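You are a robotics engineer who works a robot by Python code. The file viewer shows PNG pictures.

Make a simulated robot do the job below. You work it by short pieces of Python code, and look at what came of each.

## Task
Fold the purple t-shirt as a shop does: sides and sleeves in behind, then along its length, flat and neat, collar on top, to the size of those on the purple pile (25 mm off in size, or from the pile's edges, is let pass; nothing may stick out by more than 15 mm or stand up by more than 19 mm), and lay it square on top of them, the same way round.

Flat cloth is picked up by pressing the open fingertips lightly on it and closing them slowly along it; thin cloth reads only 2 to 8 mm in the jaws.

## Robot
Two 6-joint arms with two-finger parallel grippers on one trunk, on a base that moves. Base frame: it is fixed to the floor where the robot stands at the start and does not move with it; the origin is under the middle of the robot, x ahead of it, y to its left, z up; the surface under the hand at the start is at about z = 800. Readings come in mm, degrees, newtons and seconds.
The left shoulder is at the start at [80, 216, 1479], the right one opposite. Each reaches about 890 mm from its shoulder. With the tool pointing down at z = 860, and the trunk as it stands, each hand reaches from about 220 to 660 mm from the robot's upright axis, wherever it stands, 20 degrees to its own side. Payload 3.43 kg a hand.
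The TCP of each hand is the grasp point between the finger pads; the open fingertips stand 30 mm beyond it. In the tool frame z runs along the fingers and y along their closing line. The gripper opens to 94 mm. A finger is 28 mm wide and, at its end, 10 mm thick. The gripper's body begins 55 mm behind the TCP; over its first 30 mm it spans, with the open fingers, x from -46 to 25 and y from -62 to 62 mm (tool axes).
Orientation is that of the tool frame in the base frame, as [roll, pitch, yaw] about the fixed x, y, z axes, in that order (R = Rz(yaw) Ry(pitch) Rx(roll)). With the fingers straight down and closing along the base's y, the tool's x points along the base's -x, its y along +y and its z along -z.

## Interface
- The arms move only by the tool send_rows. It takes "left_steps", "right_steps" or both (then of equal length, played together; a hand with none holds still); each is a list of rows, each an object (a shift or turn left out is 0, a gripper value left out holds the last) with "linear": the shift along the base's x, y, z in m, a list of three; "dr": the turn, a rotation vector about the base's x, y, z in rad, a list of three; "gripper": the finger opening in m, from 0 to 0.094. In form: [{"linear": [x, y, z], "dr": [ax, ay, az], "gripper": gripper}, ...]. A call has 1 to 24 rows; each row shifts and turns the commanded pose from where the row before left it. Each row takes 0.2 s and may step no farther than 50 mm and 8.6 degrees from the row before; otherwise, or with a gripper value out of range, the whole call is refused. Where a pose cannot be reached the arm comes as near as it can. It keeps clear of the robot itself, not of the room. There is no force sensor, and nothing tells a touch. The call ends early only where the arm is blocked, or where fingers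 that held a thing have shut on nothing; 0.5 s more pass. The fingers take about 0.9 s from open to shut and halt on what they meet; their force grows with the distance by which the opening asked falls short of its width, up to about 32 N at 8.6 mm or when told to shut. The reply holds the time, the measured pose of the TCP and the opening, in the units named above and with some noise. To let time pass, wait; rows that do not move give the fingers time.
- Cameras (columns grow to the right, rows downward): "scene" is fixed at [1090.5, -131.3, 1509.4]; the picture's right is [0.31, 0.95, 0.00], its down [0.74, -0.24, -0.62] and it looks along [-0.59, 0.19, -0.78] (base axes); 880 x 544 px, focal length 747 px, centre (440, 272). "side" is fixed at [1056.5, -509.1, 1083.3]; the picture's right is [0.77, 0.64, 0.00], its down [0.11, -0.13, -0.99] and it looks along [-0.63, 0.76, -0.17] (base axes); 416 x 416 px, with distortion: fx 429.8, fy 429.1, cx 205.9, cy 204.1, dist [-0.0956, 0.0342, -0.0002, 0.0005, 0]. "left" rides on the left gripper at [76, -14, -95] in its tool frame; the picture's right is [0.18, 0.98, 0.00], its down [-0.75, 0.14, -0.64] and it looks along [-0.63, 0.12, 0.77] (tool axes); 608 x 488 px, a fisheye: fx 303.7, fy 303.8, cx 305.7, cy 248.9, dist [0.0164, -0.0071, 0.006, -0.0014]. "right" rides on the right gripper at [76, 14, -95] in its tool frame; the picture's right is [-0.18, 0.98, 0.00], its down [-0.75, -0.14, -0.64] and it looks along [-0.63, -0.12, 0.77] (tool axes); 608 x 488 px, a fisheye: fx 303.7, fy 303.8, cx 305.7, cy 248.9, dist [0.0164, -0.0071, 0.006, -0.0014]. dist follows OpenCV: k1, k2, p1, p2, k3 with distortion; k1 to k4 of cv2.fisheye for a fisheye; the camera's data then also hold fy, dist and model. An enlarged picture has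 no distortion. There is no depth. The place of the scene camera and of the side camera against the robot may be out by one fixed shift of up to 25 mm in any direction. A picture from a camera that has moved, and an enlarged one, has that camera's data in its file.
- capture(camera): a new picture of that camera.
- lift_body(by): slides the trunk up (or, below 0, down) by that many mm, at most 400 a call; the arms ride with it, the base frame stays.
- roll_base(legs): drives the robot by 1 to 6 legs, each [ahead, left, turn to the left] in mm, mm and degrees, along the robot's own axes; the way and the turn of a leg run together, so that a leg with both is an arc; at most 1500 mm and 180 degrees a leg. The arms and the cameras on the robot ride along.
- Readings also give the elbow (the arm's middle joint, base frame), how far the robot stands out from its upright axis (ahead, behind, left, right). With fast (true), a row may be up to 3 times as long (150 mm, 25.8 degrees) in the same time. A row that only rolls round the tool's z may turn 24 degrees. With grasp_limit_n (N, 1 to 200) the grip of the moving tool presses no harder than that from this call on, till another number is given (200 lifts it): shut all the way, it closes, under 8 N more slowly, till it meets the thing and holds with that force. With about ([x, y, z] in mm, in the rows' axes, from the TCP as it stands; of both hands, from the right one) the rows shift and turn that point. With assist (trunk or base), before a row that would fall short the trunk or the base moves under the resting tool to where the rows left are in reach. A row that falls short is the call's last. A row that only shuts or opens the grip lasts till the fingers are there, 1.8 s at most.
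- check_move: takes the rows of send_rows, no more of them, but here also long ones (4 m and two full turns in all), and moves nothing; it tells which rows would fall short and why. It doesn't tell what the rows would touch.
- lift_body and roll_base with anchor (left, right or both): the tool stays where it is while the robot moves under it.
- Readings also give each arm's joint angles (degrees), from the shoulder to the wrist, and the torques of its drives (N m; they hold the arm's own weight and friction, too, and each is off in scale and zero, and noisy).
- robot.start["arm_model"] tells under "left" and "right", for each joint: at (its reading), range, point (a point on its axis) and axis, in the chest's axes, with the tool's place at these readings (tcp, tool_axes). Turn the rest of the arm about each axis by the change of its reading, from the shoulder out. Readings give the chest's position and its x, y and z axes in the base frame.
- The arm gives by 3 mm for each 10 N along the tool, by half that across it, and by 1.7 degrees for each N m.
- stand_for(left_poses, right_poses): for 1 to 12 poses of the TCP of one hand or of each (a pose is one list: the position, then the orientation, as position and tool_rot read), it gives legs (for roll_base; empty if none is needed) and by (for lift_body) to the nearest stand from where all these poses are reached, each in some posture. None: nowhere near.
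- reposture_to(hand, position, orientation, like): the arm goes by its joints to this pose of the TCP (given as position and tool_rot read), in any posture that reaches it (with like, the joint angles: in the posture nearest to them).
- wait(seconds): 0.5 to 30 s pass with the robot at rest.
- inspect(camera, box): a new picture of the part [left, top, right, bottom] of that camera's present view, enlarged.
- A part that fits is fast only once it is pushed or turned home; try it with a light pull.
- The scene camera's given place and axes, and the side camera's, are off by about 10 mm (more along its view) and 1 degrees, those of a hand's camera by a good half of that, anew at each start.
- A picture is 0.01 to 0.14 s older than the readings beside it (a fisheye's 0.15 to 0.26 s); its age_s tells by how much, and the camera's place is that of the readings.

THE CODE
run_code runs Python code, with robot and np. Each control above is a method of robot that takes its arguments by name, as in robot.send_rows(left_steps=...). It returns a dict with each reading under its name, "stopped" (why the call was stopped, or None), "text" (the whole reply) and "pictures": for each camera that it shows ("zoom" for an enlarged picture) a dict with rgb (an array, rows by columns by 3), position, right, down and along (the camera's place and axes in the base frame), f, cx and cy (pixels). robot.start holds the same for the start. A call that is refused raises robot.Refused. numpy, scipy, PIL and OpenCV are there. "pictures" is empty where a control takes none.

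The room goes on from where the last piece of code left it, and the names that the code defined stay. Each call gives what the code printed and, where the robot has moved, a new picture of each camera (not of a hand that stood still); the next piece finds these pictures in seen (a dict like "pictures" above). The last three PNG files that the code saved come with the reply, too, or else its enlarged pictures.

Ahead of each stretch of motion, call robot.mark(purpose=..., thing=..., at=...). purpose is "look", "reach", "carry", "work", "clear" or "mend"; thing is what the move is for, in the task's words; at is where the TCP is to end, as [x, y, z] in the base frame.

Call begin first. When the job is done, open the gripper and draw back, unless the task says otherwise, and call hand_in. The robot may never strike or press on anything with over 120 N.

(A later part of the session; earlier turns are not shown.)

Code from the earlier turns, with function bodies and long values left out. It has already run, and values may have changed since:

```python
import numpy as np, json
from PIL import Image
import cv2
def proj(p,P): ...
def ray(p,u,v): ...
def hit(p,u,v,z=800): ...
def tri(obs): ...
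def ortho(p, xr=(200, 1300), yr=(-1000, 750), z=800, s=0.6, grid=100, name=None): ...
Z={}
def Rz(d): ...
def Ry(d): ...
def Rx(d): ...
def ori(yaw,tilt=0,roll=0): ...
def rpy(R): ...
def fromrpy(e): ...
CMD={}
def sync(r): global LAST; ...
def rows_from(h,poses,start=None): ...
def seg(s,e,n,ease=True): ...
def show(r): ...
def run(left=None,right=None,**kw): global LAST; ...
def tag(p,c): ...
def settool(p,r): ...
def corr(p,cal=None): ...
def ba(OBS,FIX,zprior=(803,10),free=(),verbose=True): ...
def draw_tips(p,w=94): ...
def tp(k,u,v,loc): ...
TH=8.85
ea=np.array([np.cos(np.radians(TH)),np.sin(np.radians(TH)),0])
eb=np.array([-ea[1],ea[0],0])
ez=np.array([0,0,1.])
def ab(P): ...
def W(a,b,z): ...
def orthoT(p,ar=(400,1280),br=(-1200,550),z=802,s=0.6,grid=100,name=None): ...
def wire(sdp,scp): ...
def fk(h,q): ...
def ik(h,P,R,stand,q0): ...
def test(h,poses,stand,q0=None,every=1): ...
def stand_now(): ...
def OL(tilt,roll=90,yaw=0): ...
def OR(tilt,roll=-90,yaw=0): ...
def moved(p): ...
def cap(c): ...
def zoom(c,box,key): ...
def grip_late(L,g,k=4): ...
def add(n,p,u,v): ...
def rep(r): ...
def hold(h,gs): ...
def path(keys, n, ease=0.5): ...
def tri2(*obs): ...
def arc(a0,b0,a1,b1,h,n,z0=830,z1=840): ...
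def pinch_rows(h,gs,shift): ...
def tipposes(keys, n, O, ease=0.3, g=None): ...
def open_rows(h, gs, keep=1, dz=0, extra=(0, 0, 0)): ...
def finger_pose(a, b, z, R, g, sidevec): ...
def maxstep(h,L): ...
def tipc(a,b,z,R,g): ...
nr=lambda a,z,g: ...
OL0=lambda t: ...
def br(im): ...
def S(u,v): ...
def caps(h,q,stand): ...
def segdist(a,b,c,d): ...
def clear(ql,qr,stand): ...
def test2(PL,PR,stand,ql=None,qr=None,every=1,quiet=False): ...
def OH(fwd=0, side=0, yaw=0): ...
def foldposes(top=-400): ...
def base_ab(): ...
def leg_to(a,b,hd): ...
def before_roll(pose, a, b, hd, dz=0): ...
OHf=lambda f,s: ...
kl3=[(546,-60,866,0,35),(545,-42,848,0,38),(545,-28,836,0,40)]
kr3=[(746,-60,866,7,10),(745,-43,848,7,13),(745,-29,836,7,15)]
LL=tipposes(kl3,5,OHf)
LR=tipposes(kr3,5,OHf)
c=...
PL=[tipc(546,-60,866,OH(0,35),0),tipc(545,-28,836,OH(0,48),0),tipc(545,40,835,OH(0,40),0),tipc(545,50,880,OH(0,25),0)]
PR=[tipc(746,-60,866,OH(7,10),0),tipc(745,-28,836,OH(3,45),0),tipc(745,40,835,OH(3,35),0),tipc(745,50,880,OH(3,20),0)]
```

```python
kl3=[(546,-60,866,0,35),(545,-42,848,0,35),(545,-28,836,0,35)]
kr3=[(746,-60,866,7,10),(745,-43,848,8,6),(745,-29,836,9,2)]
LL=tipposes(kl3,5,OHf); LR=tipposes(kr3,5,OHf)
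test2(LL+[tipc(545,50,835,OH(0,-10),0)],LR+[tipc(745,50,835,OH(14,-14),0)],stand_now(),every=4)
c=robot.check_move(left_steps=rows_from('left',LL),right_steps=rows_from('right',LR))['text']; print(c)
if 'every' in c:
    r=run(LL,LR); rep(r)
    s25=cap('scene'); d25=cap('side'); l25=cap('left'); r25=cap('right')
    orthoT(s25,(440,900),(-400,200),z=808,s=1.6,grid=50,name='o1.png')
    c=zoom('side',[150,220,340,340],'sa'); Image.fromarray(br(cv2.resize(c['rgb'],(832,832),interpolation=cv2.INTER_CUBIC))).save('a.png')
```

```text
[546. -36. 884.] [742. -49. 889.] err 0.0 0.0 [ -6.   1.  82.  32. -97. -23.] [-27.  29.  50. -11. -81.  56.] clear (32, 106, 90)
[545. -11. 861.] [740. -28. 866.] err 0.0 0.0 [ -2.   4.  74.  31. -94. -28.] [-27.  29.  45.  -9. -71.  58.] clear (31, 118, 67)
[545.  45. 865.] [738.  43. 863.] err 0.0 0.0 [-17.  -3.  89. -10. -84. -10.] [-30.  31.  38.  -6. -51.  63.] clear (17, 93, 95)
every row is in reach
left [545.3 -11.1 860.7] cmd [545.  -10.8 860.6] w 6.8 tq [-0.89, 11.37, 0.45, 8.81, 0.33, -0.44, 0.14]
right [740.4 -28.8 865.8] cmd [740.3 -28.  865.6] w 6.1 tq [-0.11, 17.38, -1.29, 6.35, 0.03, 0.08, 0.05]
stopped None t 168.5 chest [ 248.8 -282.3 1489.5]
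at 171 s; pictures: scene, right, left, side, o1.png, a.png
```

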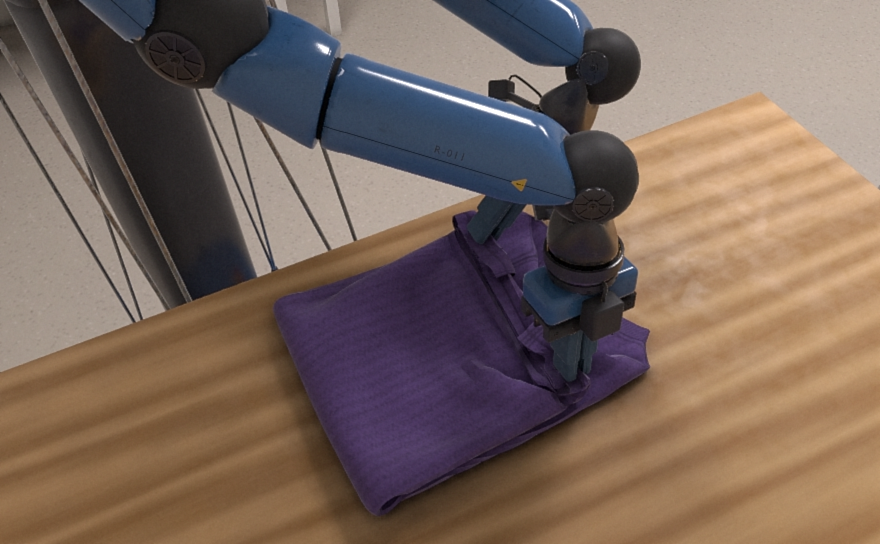

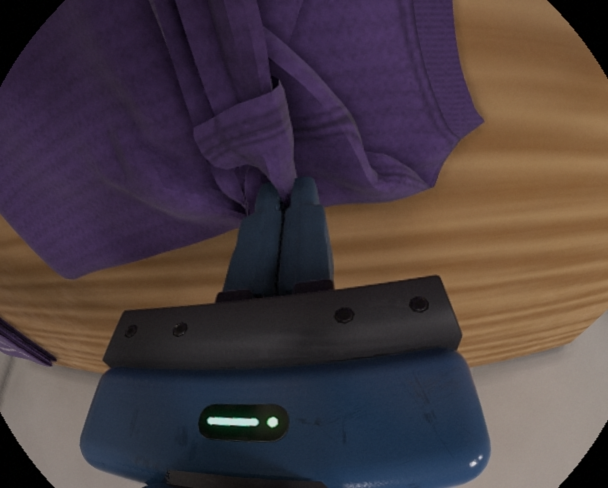

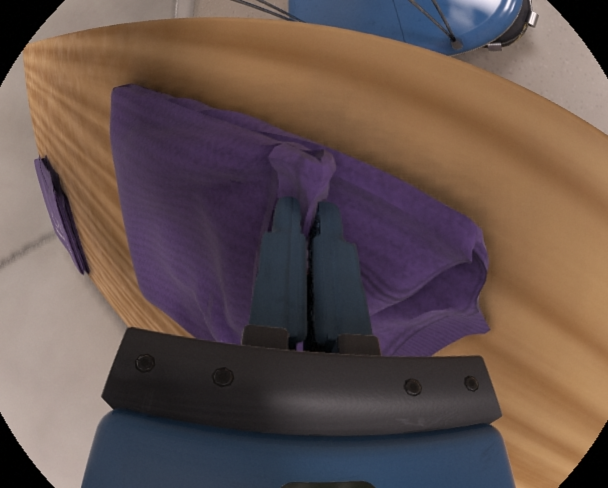

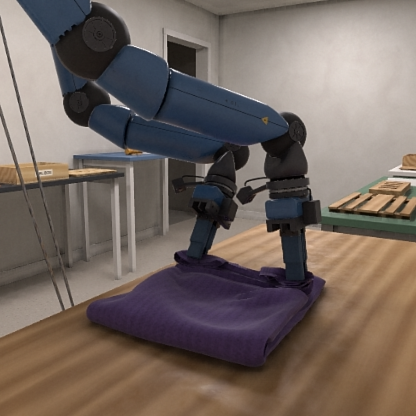

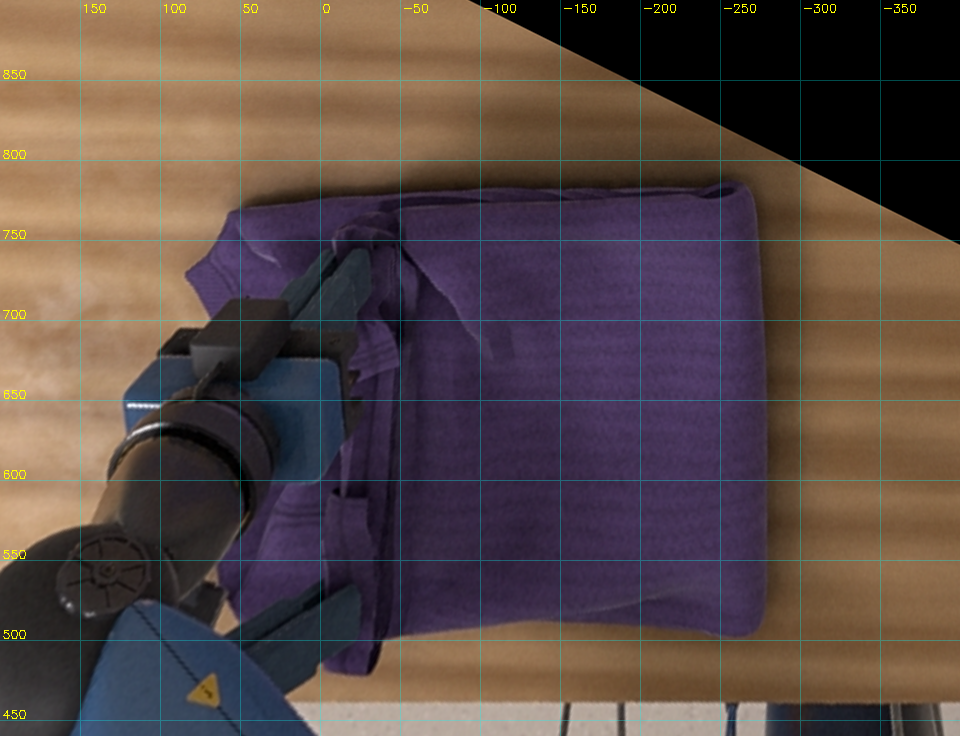

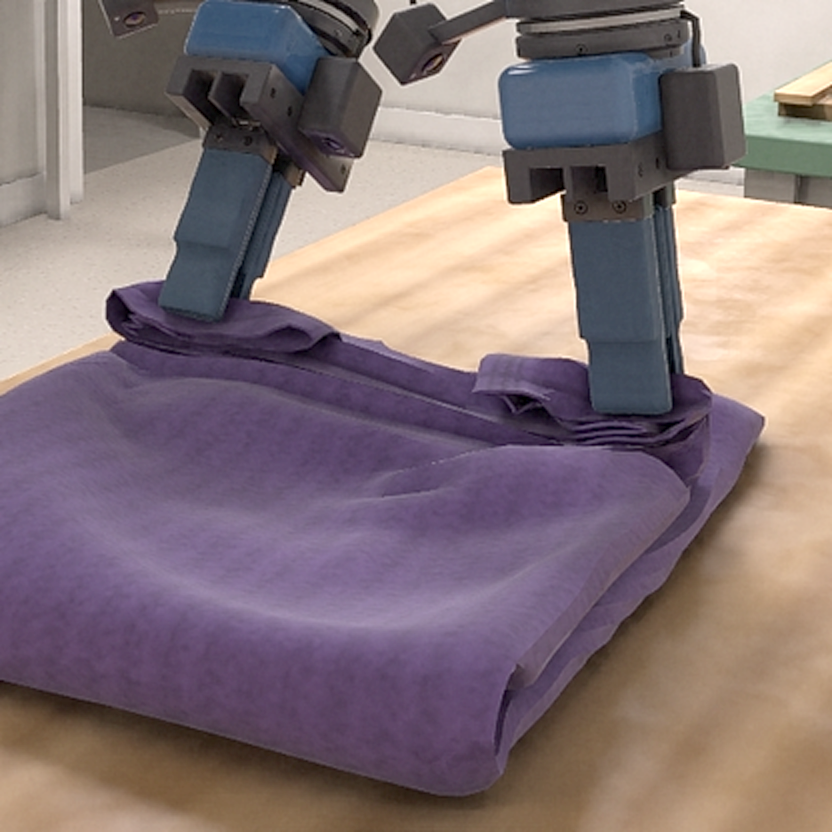

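```python
def fp(a,b,z,f,s,g): return finger_pose(a,b,z,OH(f,s),g,-eb)
LL=[fp(545,-31,838,0,30,16),fp(545,-30,837,0,23,28),fp(545,-28,836,0,16,40),fp(545,-26,835,0,9,50),fp(545,-24,835,0,2,56)]
LR=[fp(745,-32,836,9,1,16),fp(745,-31,836,10,-2,28),fp(745,-29,835,10,-4,40),fp(745,-27,835,11,-6,50),fp(745,-25,835,11,-8,56)]
test2(LL,LR,stand_now(),every=4)
c=robot.check_move(left_steps=rows_from('left',LL),right_steps=rows_from('right',LR))['text']; print(c,maxstep('left',LL))
if 'every' in c:
    r=run(LL,LR); rep(r)
    c=zoom('side',[160,225,330,335],'sa'); Image.fromarray(br(cv2.resize(c['rgb'],(832,832),interpolation=cv2.INTER_CUBIC))).save('a.png')
    a=zoom('right',[150,20,430,270],'ra'); b=zoom('left',[190,90,420,310],'la')
    Image.fromarray(np.hstack([br(b['rgb']),br(a['rgb'])])).save('b.png')
```

```text
[545.  -9. 860.] [740. -23. 865.] err 0.0 0.0 [ -4.   3.  77.  27. -93. -26.] [-27.  29.  44.  -8. -70.  58.] clear (29, 111, 73)
[545.   5. 864.] [739.  -1. 868.] err 0.0 0.0 [-17.  -3.  89.   2. -87. -12.] [-27.  26.  49.  -5. -63.  58.] clear (23, 93, 106)
every row is in reach (np.float64(4.9), np.float64(7.0))
left [544.1   4.5 864.4] cmd [545.   5. 864.] w 55.9 tq [-0.8, 10.78, 0.77, 9.7, -0.05, 0.0, 0.17]
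right [738.9  -2.9 868.6] cmd [739.3  -1.4 868.1] w 55.9 tq [-0.64, 16.54, -1.2, 6.59, 0.0, 0.31, 0.11]
stopped None t 175.9 chest [ 248.5 -283.  1489.5]
at 176 s; pictures: scene, right, left, side, a.png, b.png
```

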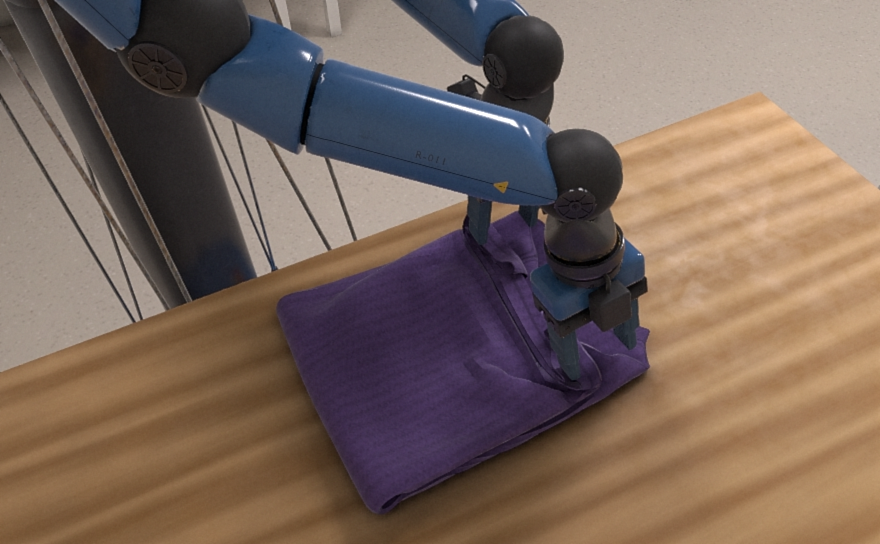

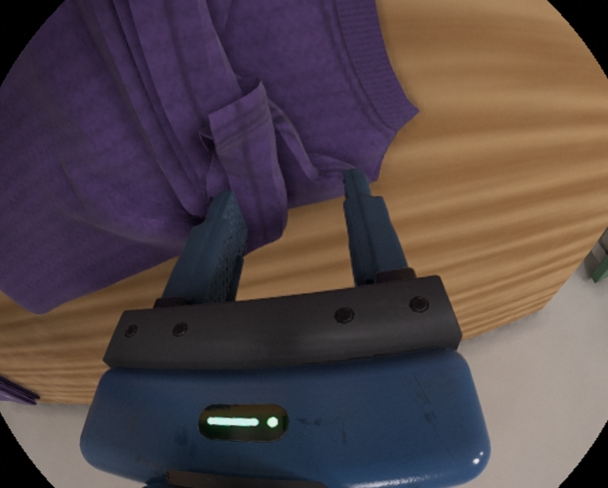

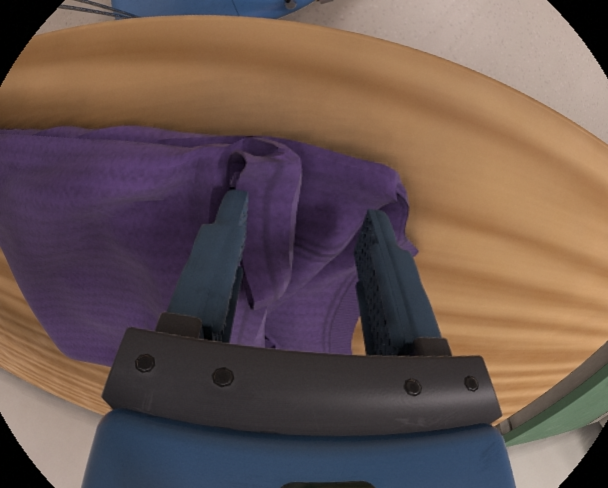

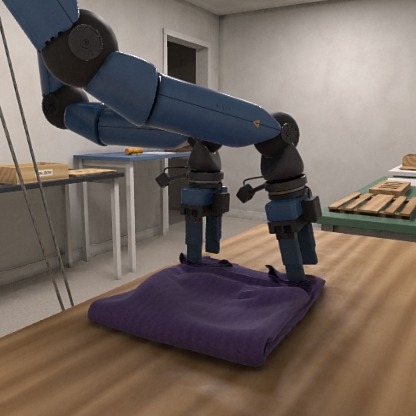

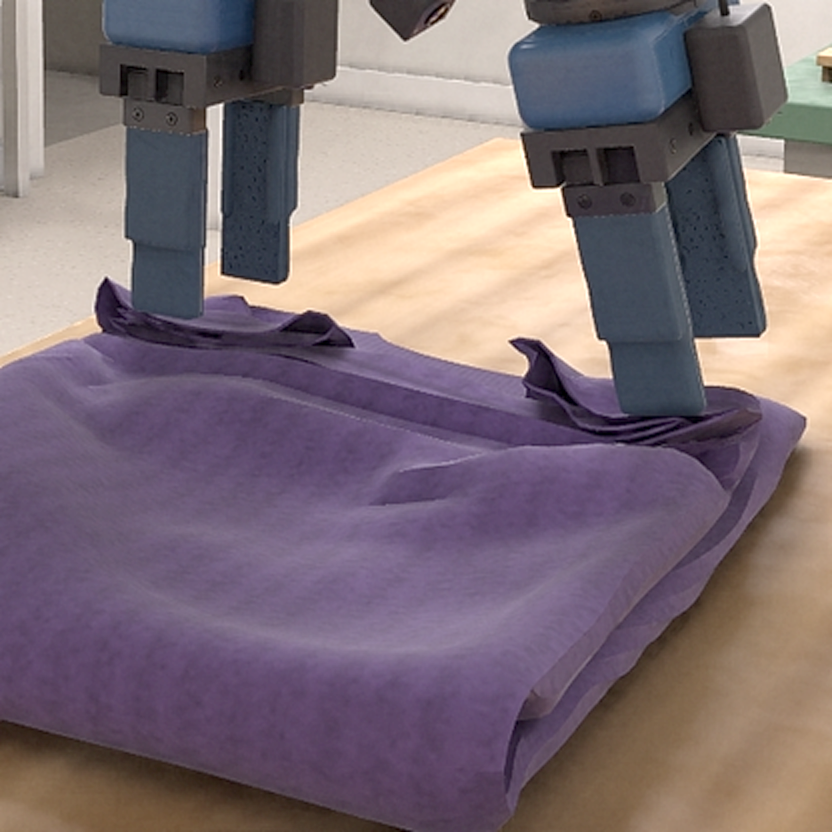

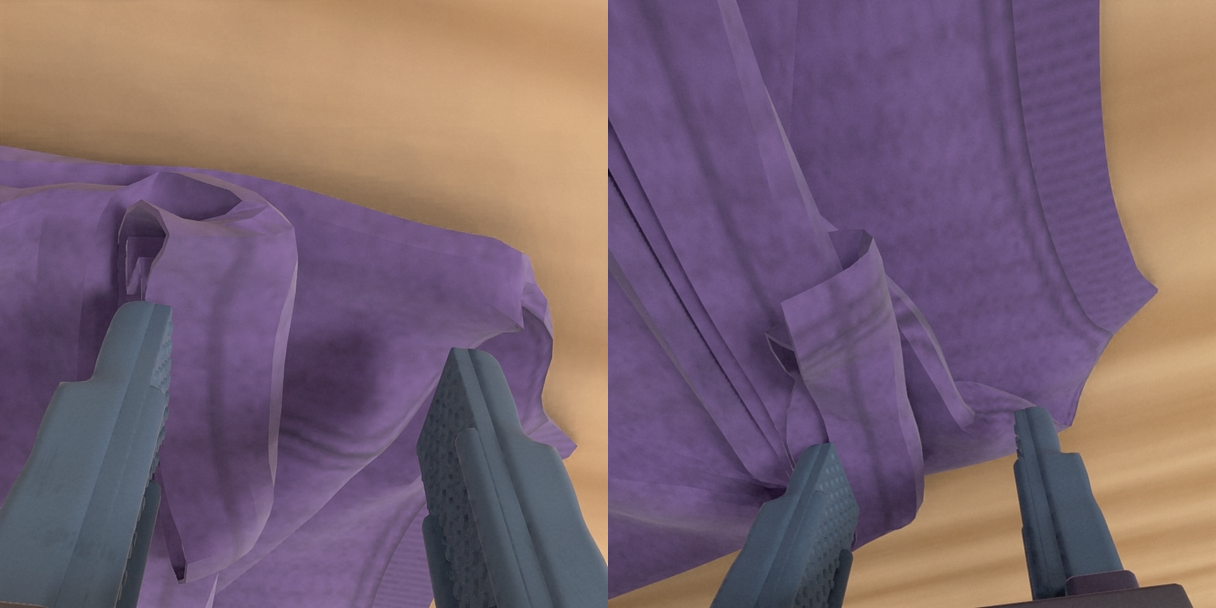

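```python
def S(u,v): return (Z['sa'],u/2,v/2)
print('near flap corner',tri2((Z['la'],181,582),S(355,345)))
print('near side corner',tri2((Z['la'],140,203),S(107,278)))
print('far flap corner',tri2((Z['ra'],172,300),S(510,342)))
print('far flap 2',tri2((Z['ra'],158,335),S(522,385)))
b=zoom('scene',[450,210,630,410],'sc'); Image.fromarray(br(b['rgb'])).save('b.png')
c=zoom('side',[172,248,242,288],'sa1'); d=zoom('side',[255,255,325,305],'sa2'); Image.fromarray(br(cv2.resize(np.hstack([c['rgb'],d['rgb']]),(1248,624),interpolation=cv2.INTER_CUBIC))).save('a.png')
```

```text
near flap corner (array([620.4, -19. , 832.1]), [0.3, 0.3])
near side corner (array([510.2, -27.9, 842.9]), [3.1, 3.1])
far flap corner (array([683.4, -20.1, 844.5]), [0.3, 0.3])
far flap 2 (array([693.8, -30.3, 833.6]), [0.6, 0.6])
at 176 s; pictures: b.png, a.png
```

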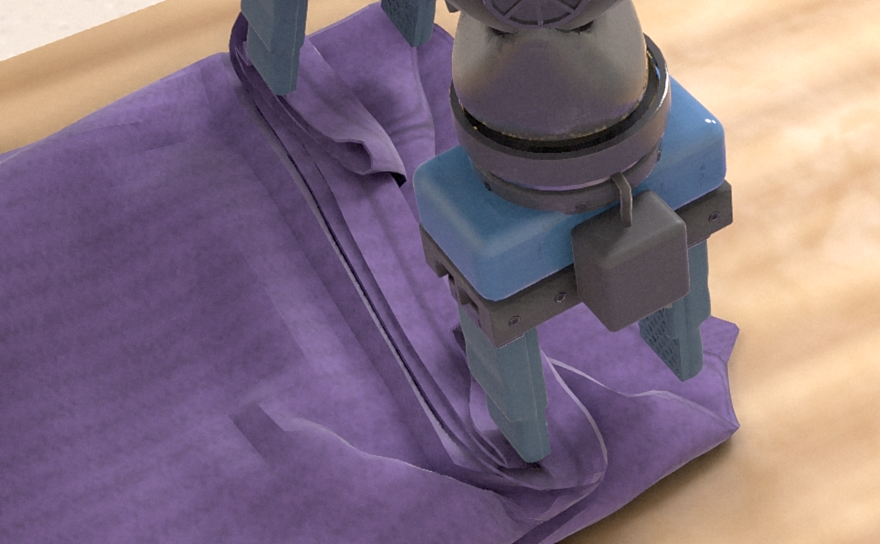

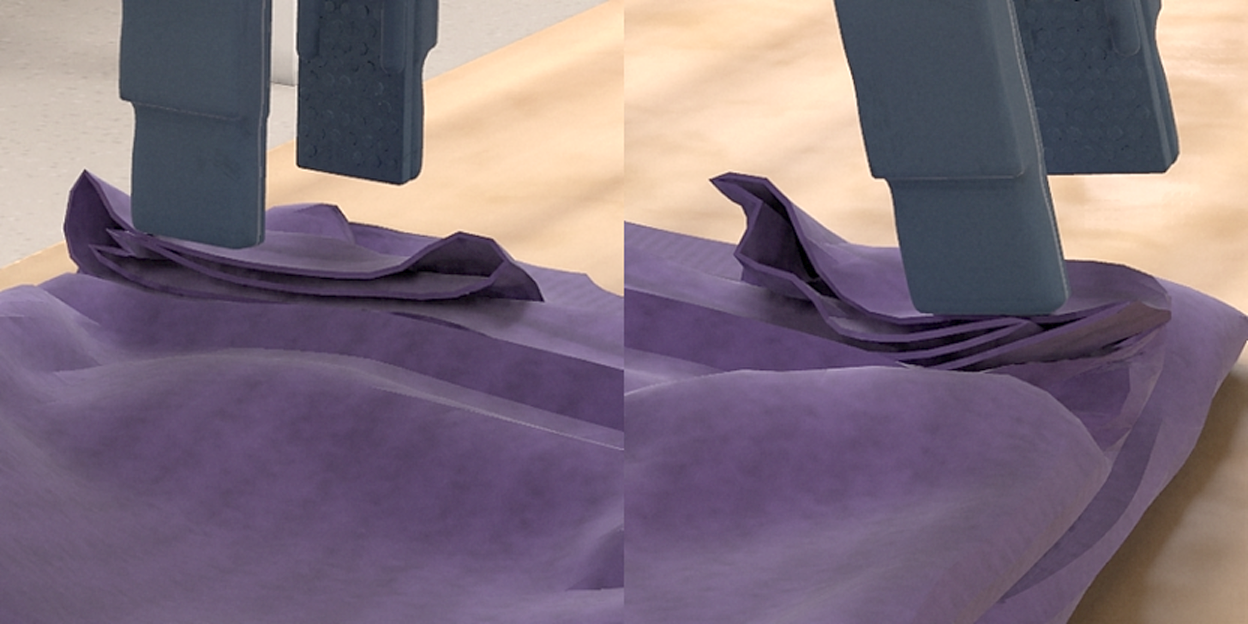

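```python
robot.mark(purpose='work',thing='purple t-shirt',at=W(550,60,855).round().tolist())
k=[(-28,842),(-42,842),(-52,834),(-52,824),(-42,822.5),(-32,822.5),(-22,822.5),(-12,822.5)]
LL=[fp(548+min(i,3)*2,b,z,0,-min(2+3*i,12),56) for i,(b,z) in enumerate(k)]
LR=[fp(743-min(i,3)*2,b,z+1.5,9,-min(8+2*i,12),56) for i,(b,z) in enumerate(k)]
test2(LL,LR,stand_now(),every=4)
c=robot.check_move(left_steps=rows_from('left',LL),right_steps=rows_from('right',LR))['text']; print(c,maxstep('left',LL))
def hemlook():
    c=zoom('side',[160,225,330,335],'sa'); Image.fromarray(br(cv2.resize(c['rgb'],(832,832),interpolation=cv2.INTER_CUBIC))).save('a.png')
    a=zoom('right',[150,20,430,270],'ra'); b=zoom('left',[190,90,420,310],'la')
    Image.fromarray(np.hstack([br(b['rgb']),br(a['rgb'])])).save('b.png')
    orthoT(cap('scene'),(440,900),(-400,200),z=808,s=1.6,grid=50,name='o1.png')
if 'every' in c:
    r=run(LL,LR); rep(r); hemlook()
```

```text
[548.  -1. 873.] [738.  -4. 877.] err 0.0 0.0 [-20.  -3.  91.  -2. -88.  -8.] [-27.  26.  52.  -3. -66.  56.] clear (20, 92, 115)
[554. -21. 858.] [732. -21. 859.] err 0.0 0.0 [-30.  -2.  86. -12. -85.   3.] [-25.  21.  56.  -0. -62.  54.] clear (8, 88, 92)
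[554.   9. 858.] [732.   9. 859.] err 0.0 0.0 [-24.  -2.  86. -12. -84.  -2.] [-27.  27.  47.  -1. -58.  56.] clear (8, 90, 92)
every row is in reach (np.float64(15.8), np.float64(4.0))
left [554.    9.8 858.6] cmd [554.    9.2 857.7] w 55.9 tq [-2.11, 10.32, 0.46, 9.29, -0.52, -0.07, 0.16]
right [732.7   8.6 859.7] cmd [732.3   9.2 858.8] w 55.9 tq [-0.47, 16.34, -1.18, 6.52, 0.19, 0.22, 0.05]
stopped None t 177.9 chest [ 248.9 -281.9 1489.5]
at 180 s; pictures: scene, right, left, side, a.png, b.png, o1.png
```

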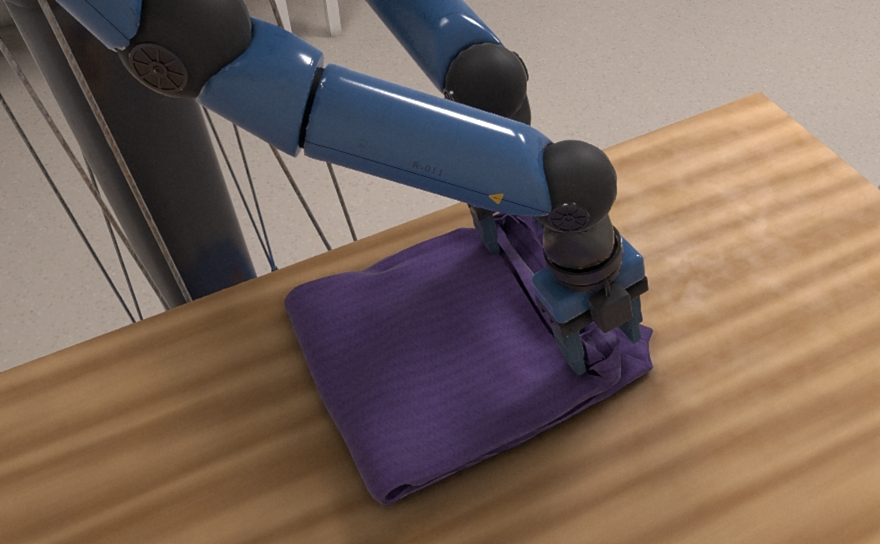

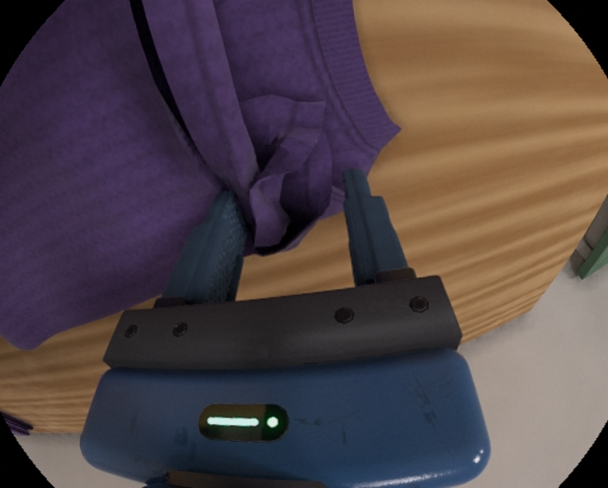

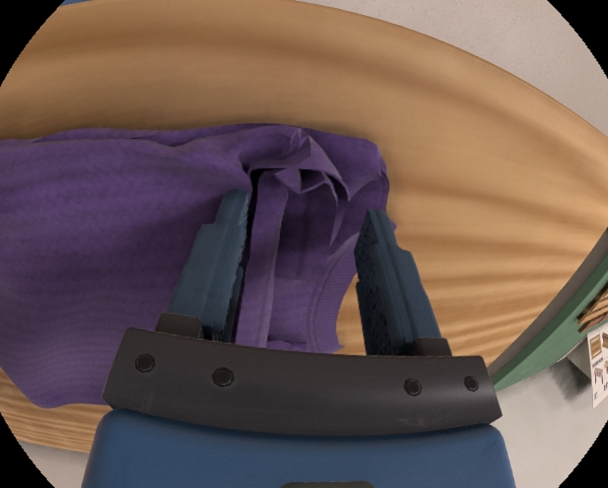

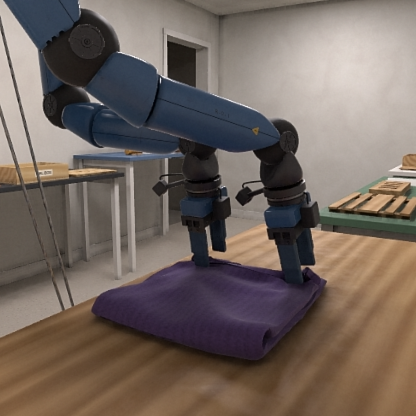

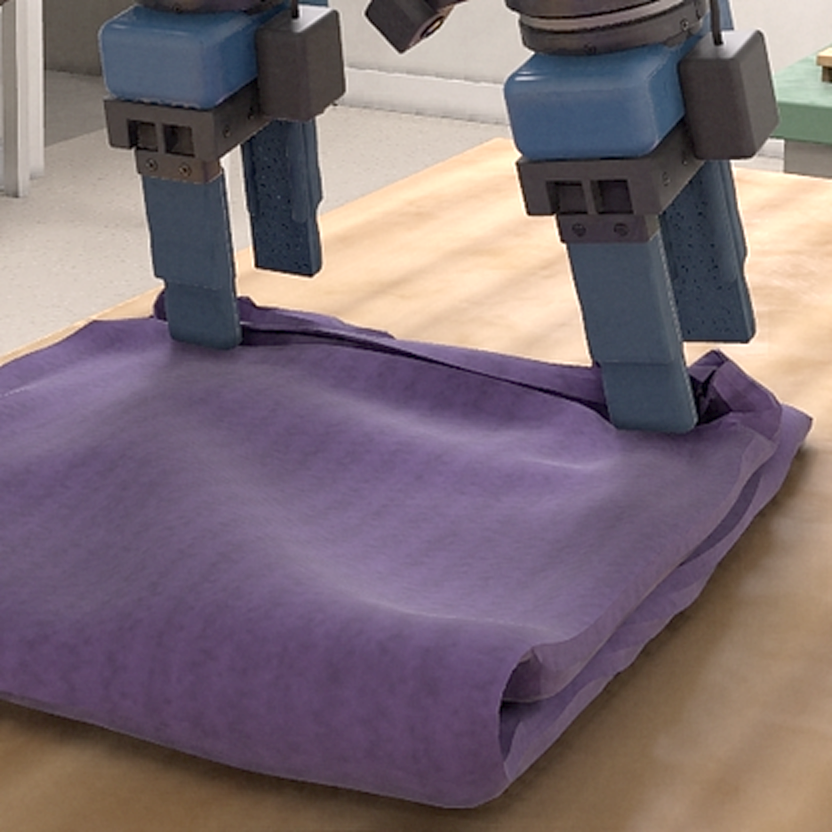

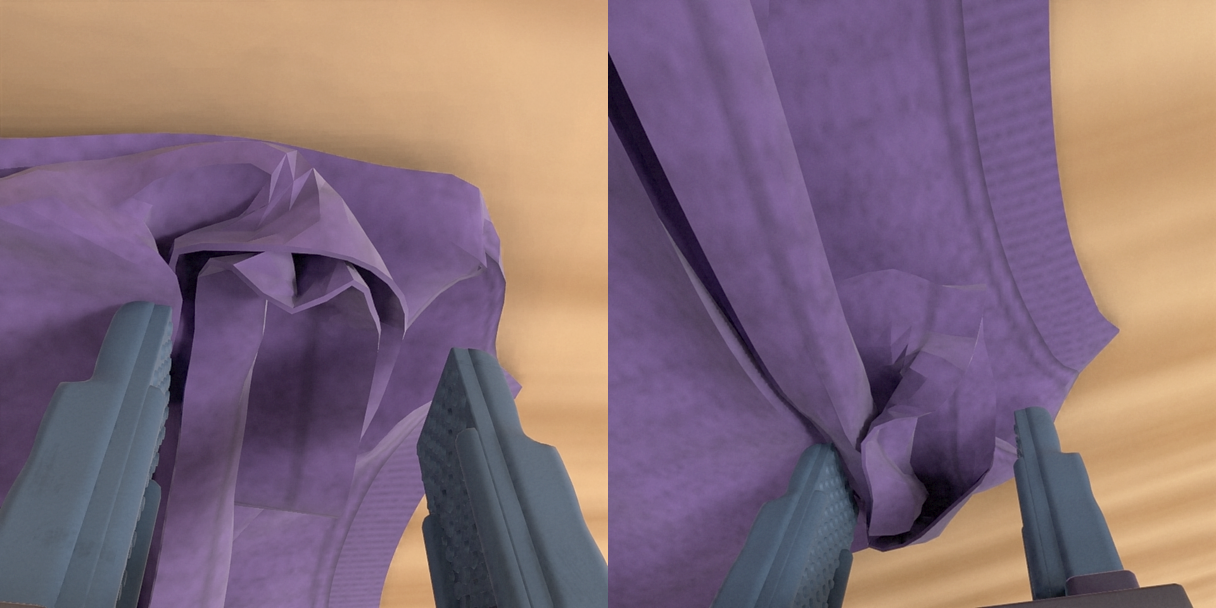

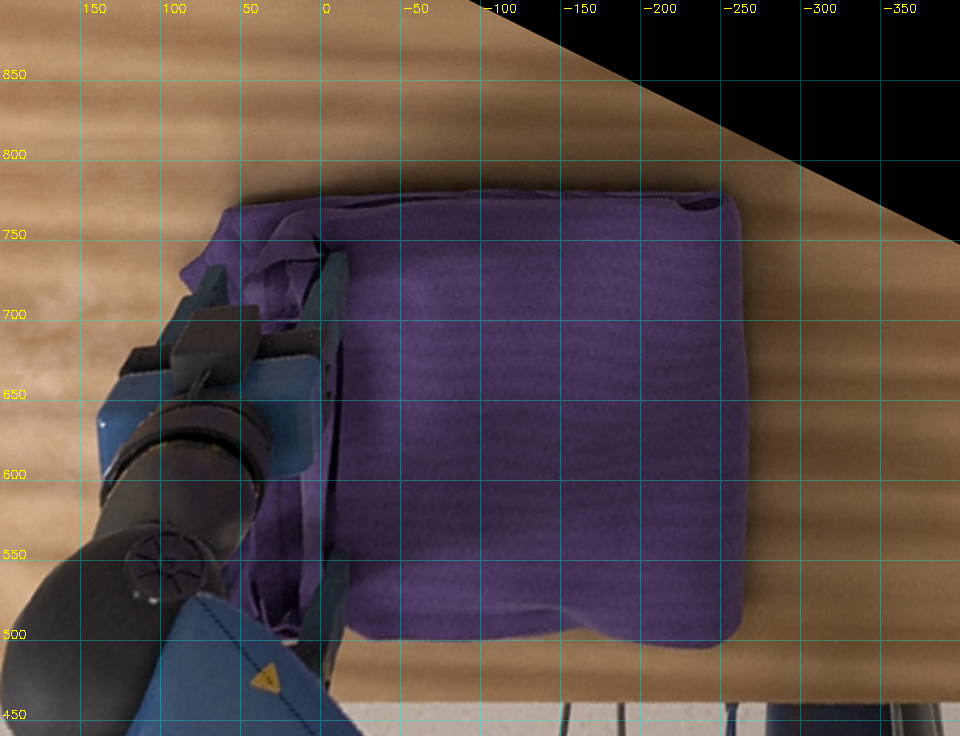

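```python
import inspect as _i
p=cap('scene')
from PIL import Image
Image.fromarray(p['rgb']).save('s.png')
```

```text
at 184 s; pictures: s.png
```

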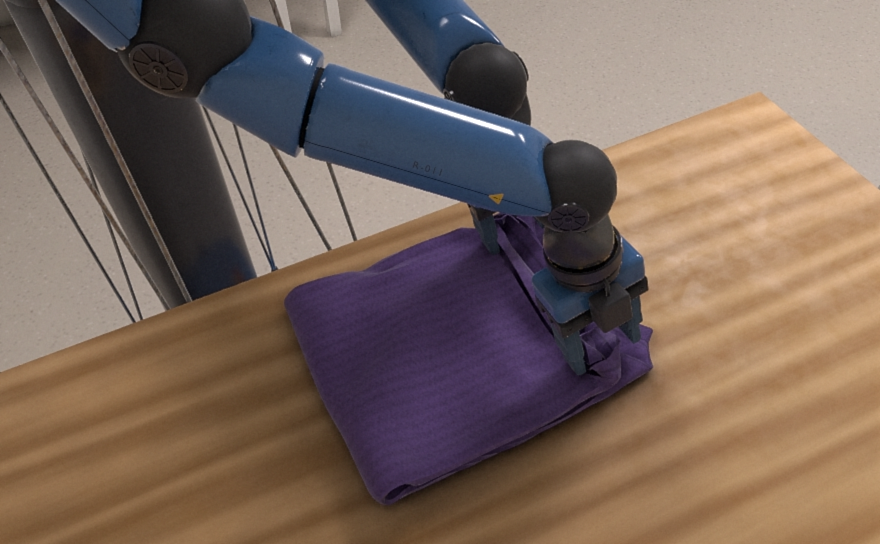

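```python
z=zoom('scene',[450,190,690,420],'sc')
Image.fromarray(br(z['rgb'])).save('c.png')
c=zoom('side',[160,225,330,335],'sa'); Image.fromarray(br(cv2.resize(c['rgb'],(832,832),interpolation=cv2.INTER_CUBIC))).save('a.png')
a=zoom('right',[150,20,430,270],'ra'); b=zoom('left',[190,90,420,310],'la')
Image.fromarray(np.hstack([br(b['rgb']),br(a['rgb'])])).save('b.png')
```

```text
at 189 s; pictures: c.png, a.png, b.png
```

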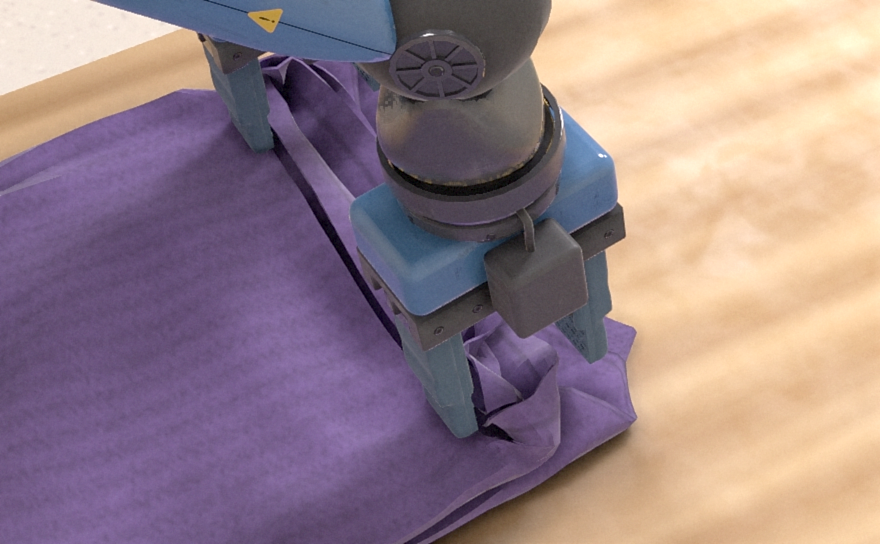

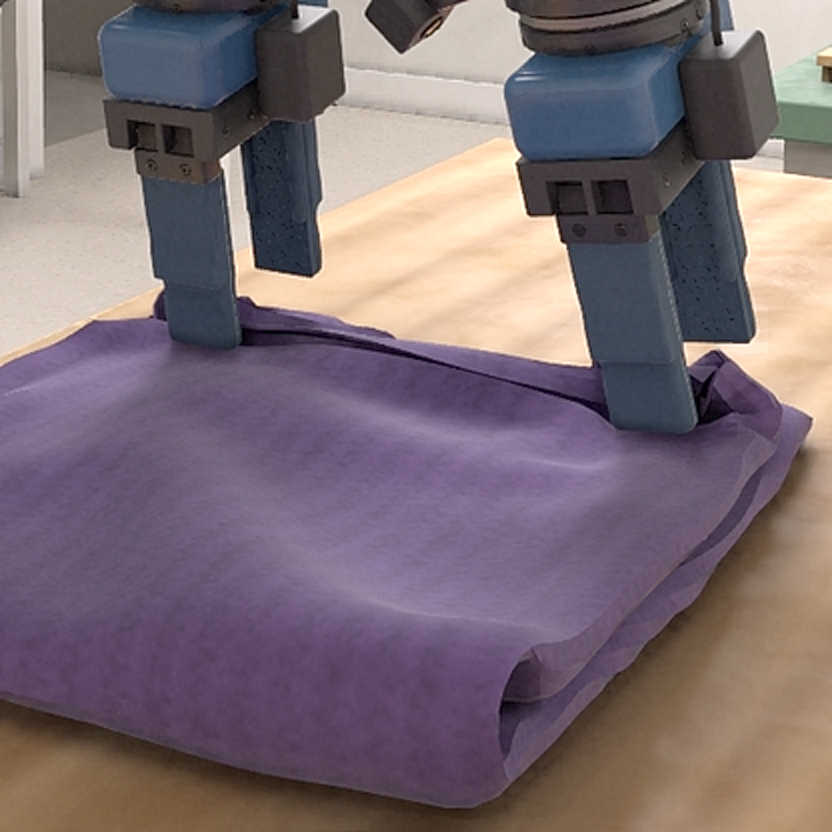

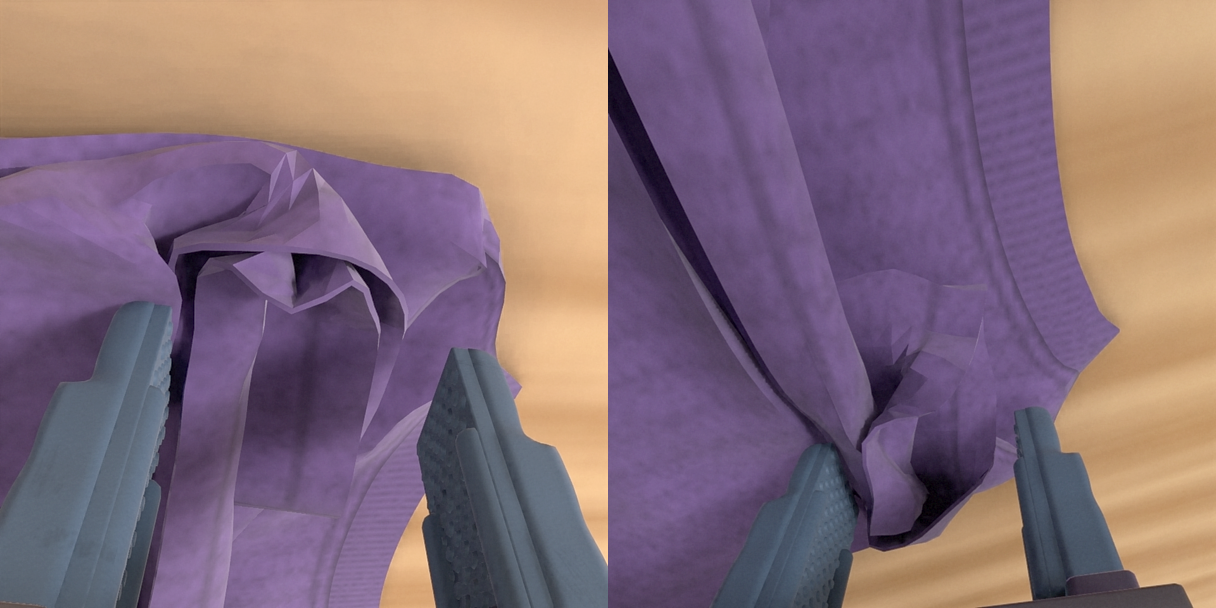

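```python
def shiftp(h,keys,n,ease=0.3):
    p,R,g=CMD[h]; K=path([[0,0,0]]+keys,n,ease)
    return [(p+ea*k[0]+eb*k[1]+ez*k[2],R,None) for k in K]
LL=shiftp('left',[[-2,8,1.5],[-6,18,4],[-11,28,4]],5); LR=shiftp('right',[[1,8,1.5],[3,18,4],[5,28,4]],5)
print(maxstep('left',LL),maxstep('right',LR))
print(robot.check_move(left_steps=rows_from('left',LL),right_steps=rows_from('right',LR))['text'][:200])
robot.mark(purpose='work',thing='purple t-shirt (smooth the hem flat)',at=LR[-1][0].round().tolist())
r=run(LL,LR); rep(r)
z=zoom('scene',[450,190,690,420],'sc')
Image.fromarray(br(z['rgb'])).save('c.png')
c=zoom('side',[160,225,330,335],'sa'); Image.fromarray(br(cv2.resize(c['rgb'],(832,832),interpolation=cv2.INTER_CUBIC))).save('a.png')
a=zoom('right',[150,20,430,270],'ra'); b=zoom('left',[190,90,420,310],'la')
Image.fromarray(np.hstack([br(b['rgb']),br(a['rgb'])])).save('b.png')
```

```text
(np.float64(7.0), np.float64(0.0)) (np.float64(6.6), np.float64(0.0))
every row is in reach
left [543.   37.7 862.1] cmd [543.   37.2 861.7] w 55.9 tq [-1.49, 9.16, 0.58, 9.66, -0.28, -0.06, 0.19]
right [737.2  36.3 862.9] cmd [737.3  37.2 862.8] w 55.9 tq [-0.59, 18.01, -1.22, 6.28, 0.12, 0.24, 0.09]
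stopped None t 193.4 chest [ 248.9 -282.  1489.5]
at 194 s; pictures: scene, right, left, side, c.png, a.png, b.png
```

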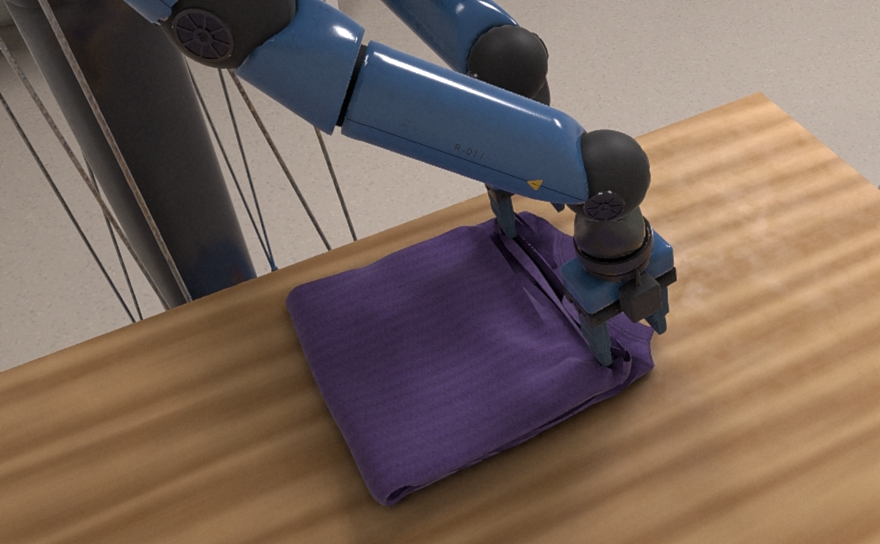

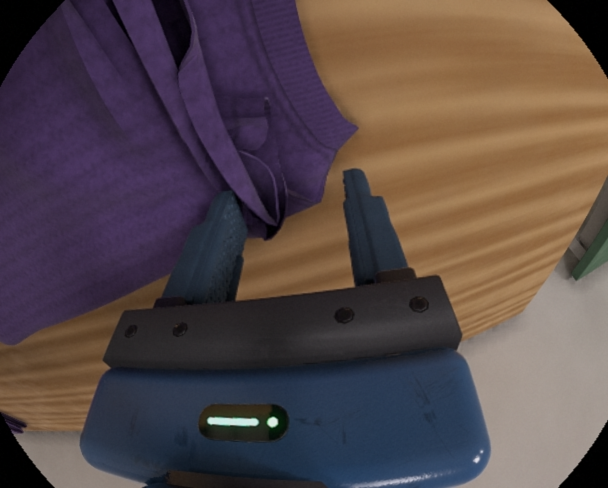

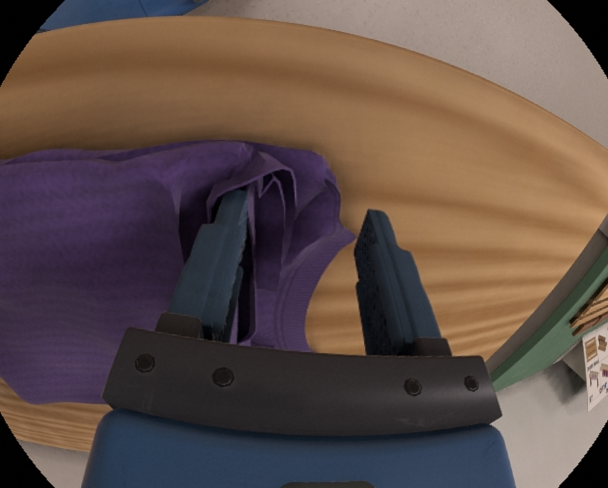

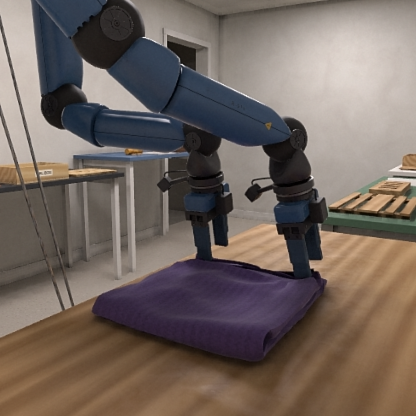

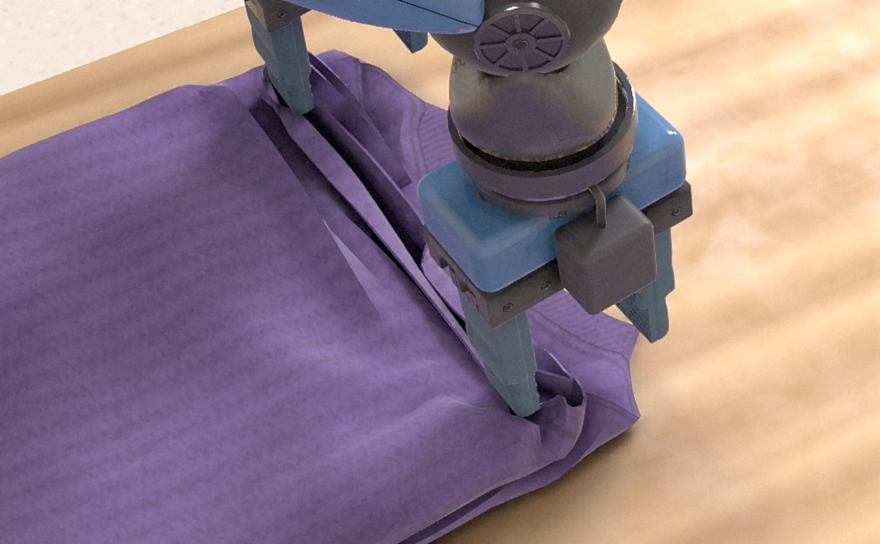

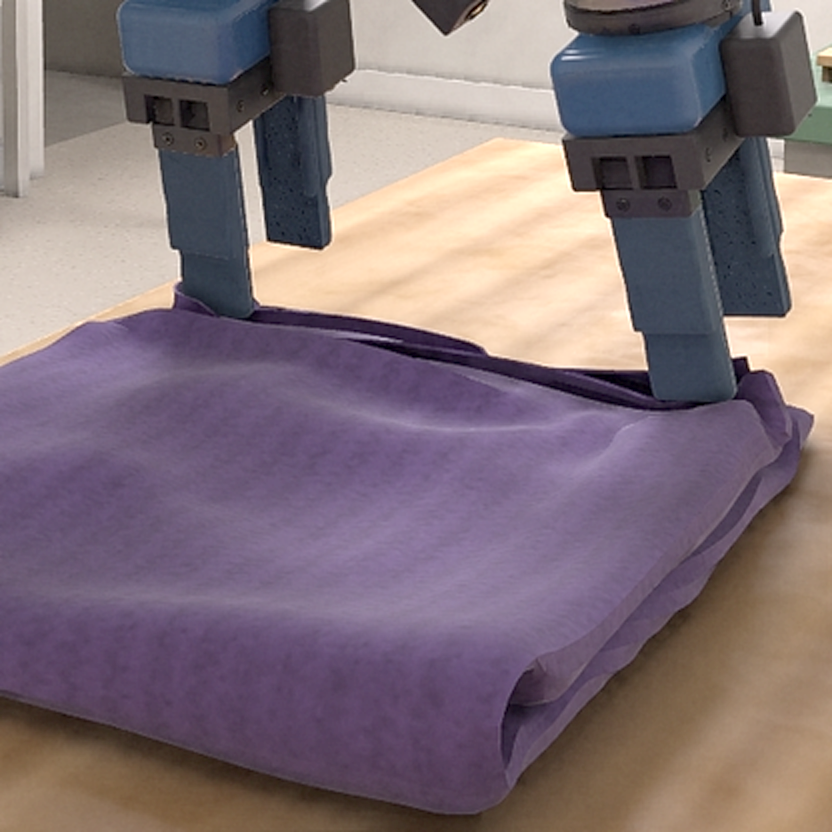

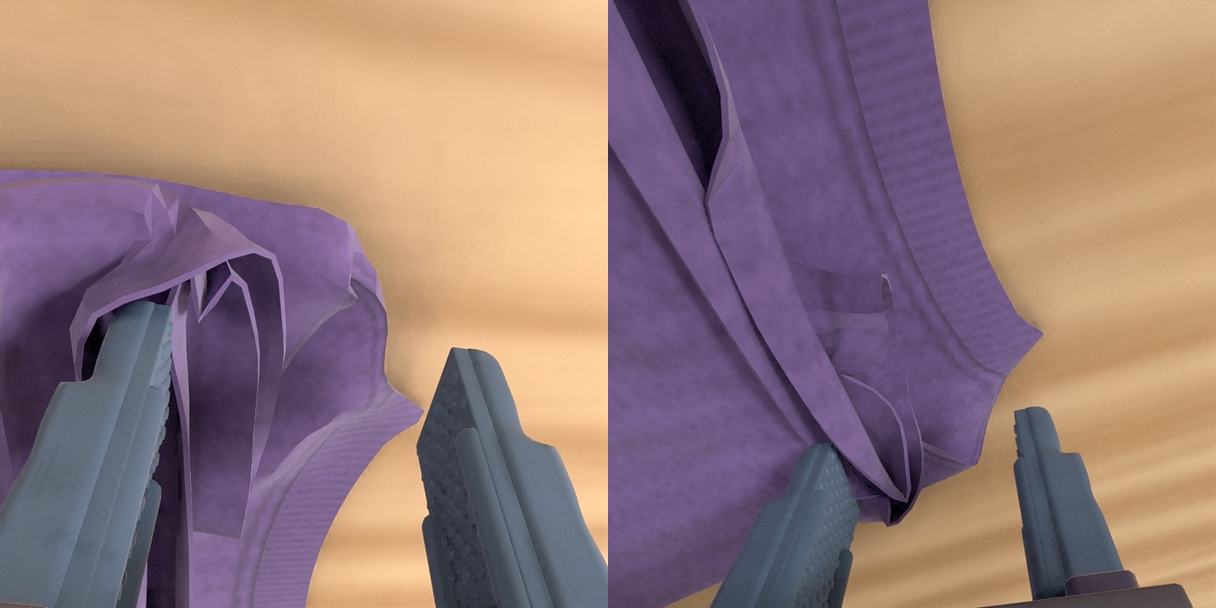

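```python
LL=shiftp('left',[[-2,10,-2],[-4,20,-3.5],[-5,30,-4]],5); LR=shiftp('right',[[1,10,-1.5],[2,20,-3],[3,30,-4]],5)
print(robot.check_move(left_steps=rows_from('left',LL),right_steps=rows_from('right',LR))['text'][:200])
r=run(LL,LR); rep(r)
z=zoom('scene',[450,190,690,420],'sc')
Image.fromarray(br(z['rgb'])).save('c.png')
c=zoom('side',[160,225,330,335],'sa'); Image.fromarray(br(cv2.resize(c['rgb'],(832,832),interpolation=cv2.INTER_CUBIC))).save('a.png')
a=zoom('right',[110,20,390,270],'ra'); b=zoom('left',[140,90,370,310],'la')
Image.fromarray(np.hstack([br(b['rgb']),br(a['rgb'])])).save('b.png')
```

```text
right hand would fall short: row 4, 5 (row 4: the arm is stretched; short by 5.0 mm and 0.0 degrees; the last pose is in reach with the trunk moved by -100.0 mm; with assist the robot looks for a plac
left [538.4  62.  858.1] cmd [538.   67.2 857.7] w 55.9 tq [-1.35, 10.07, 0.9, 10.0, -0.37, -0.07, 0.16]
right [738.9  56.3 859.8] cmd [740.3  67.2 858.8] w 55.9 tq [-0.24, 20.6, -1.23, 5.39, 0.15, 0.25, 0.07]
stopped None t 194.7 chest [ 248.9 -282.  1489. ]
at 195 s; pictures: scene, right, left, side, c.png, a.png, b.png
```

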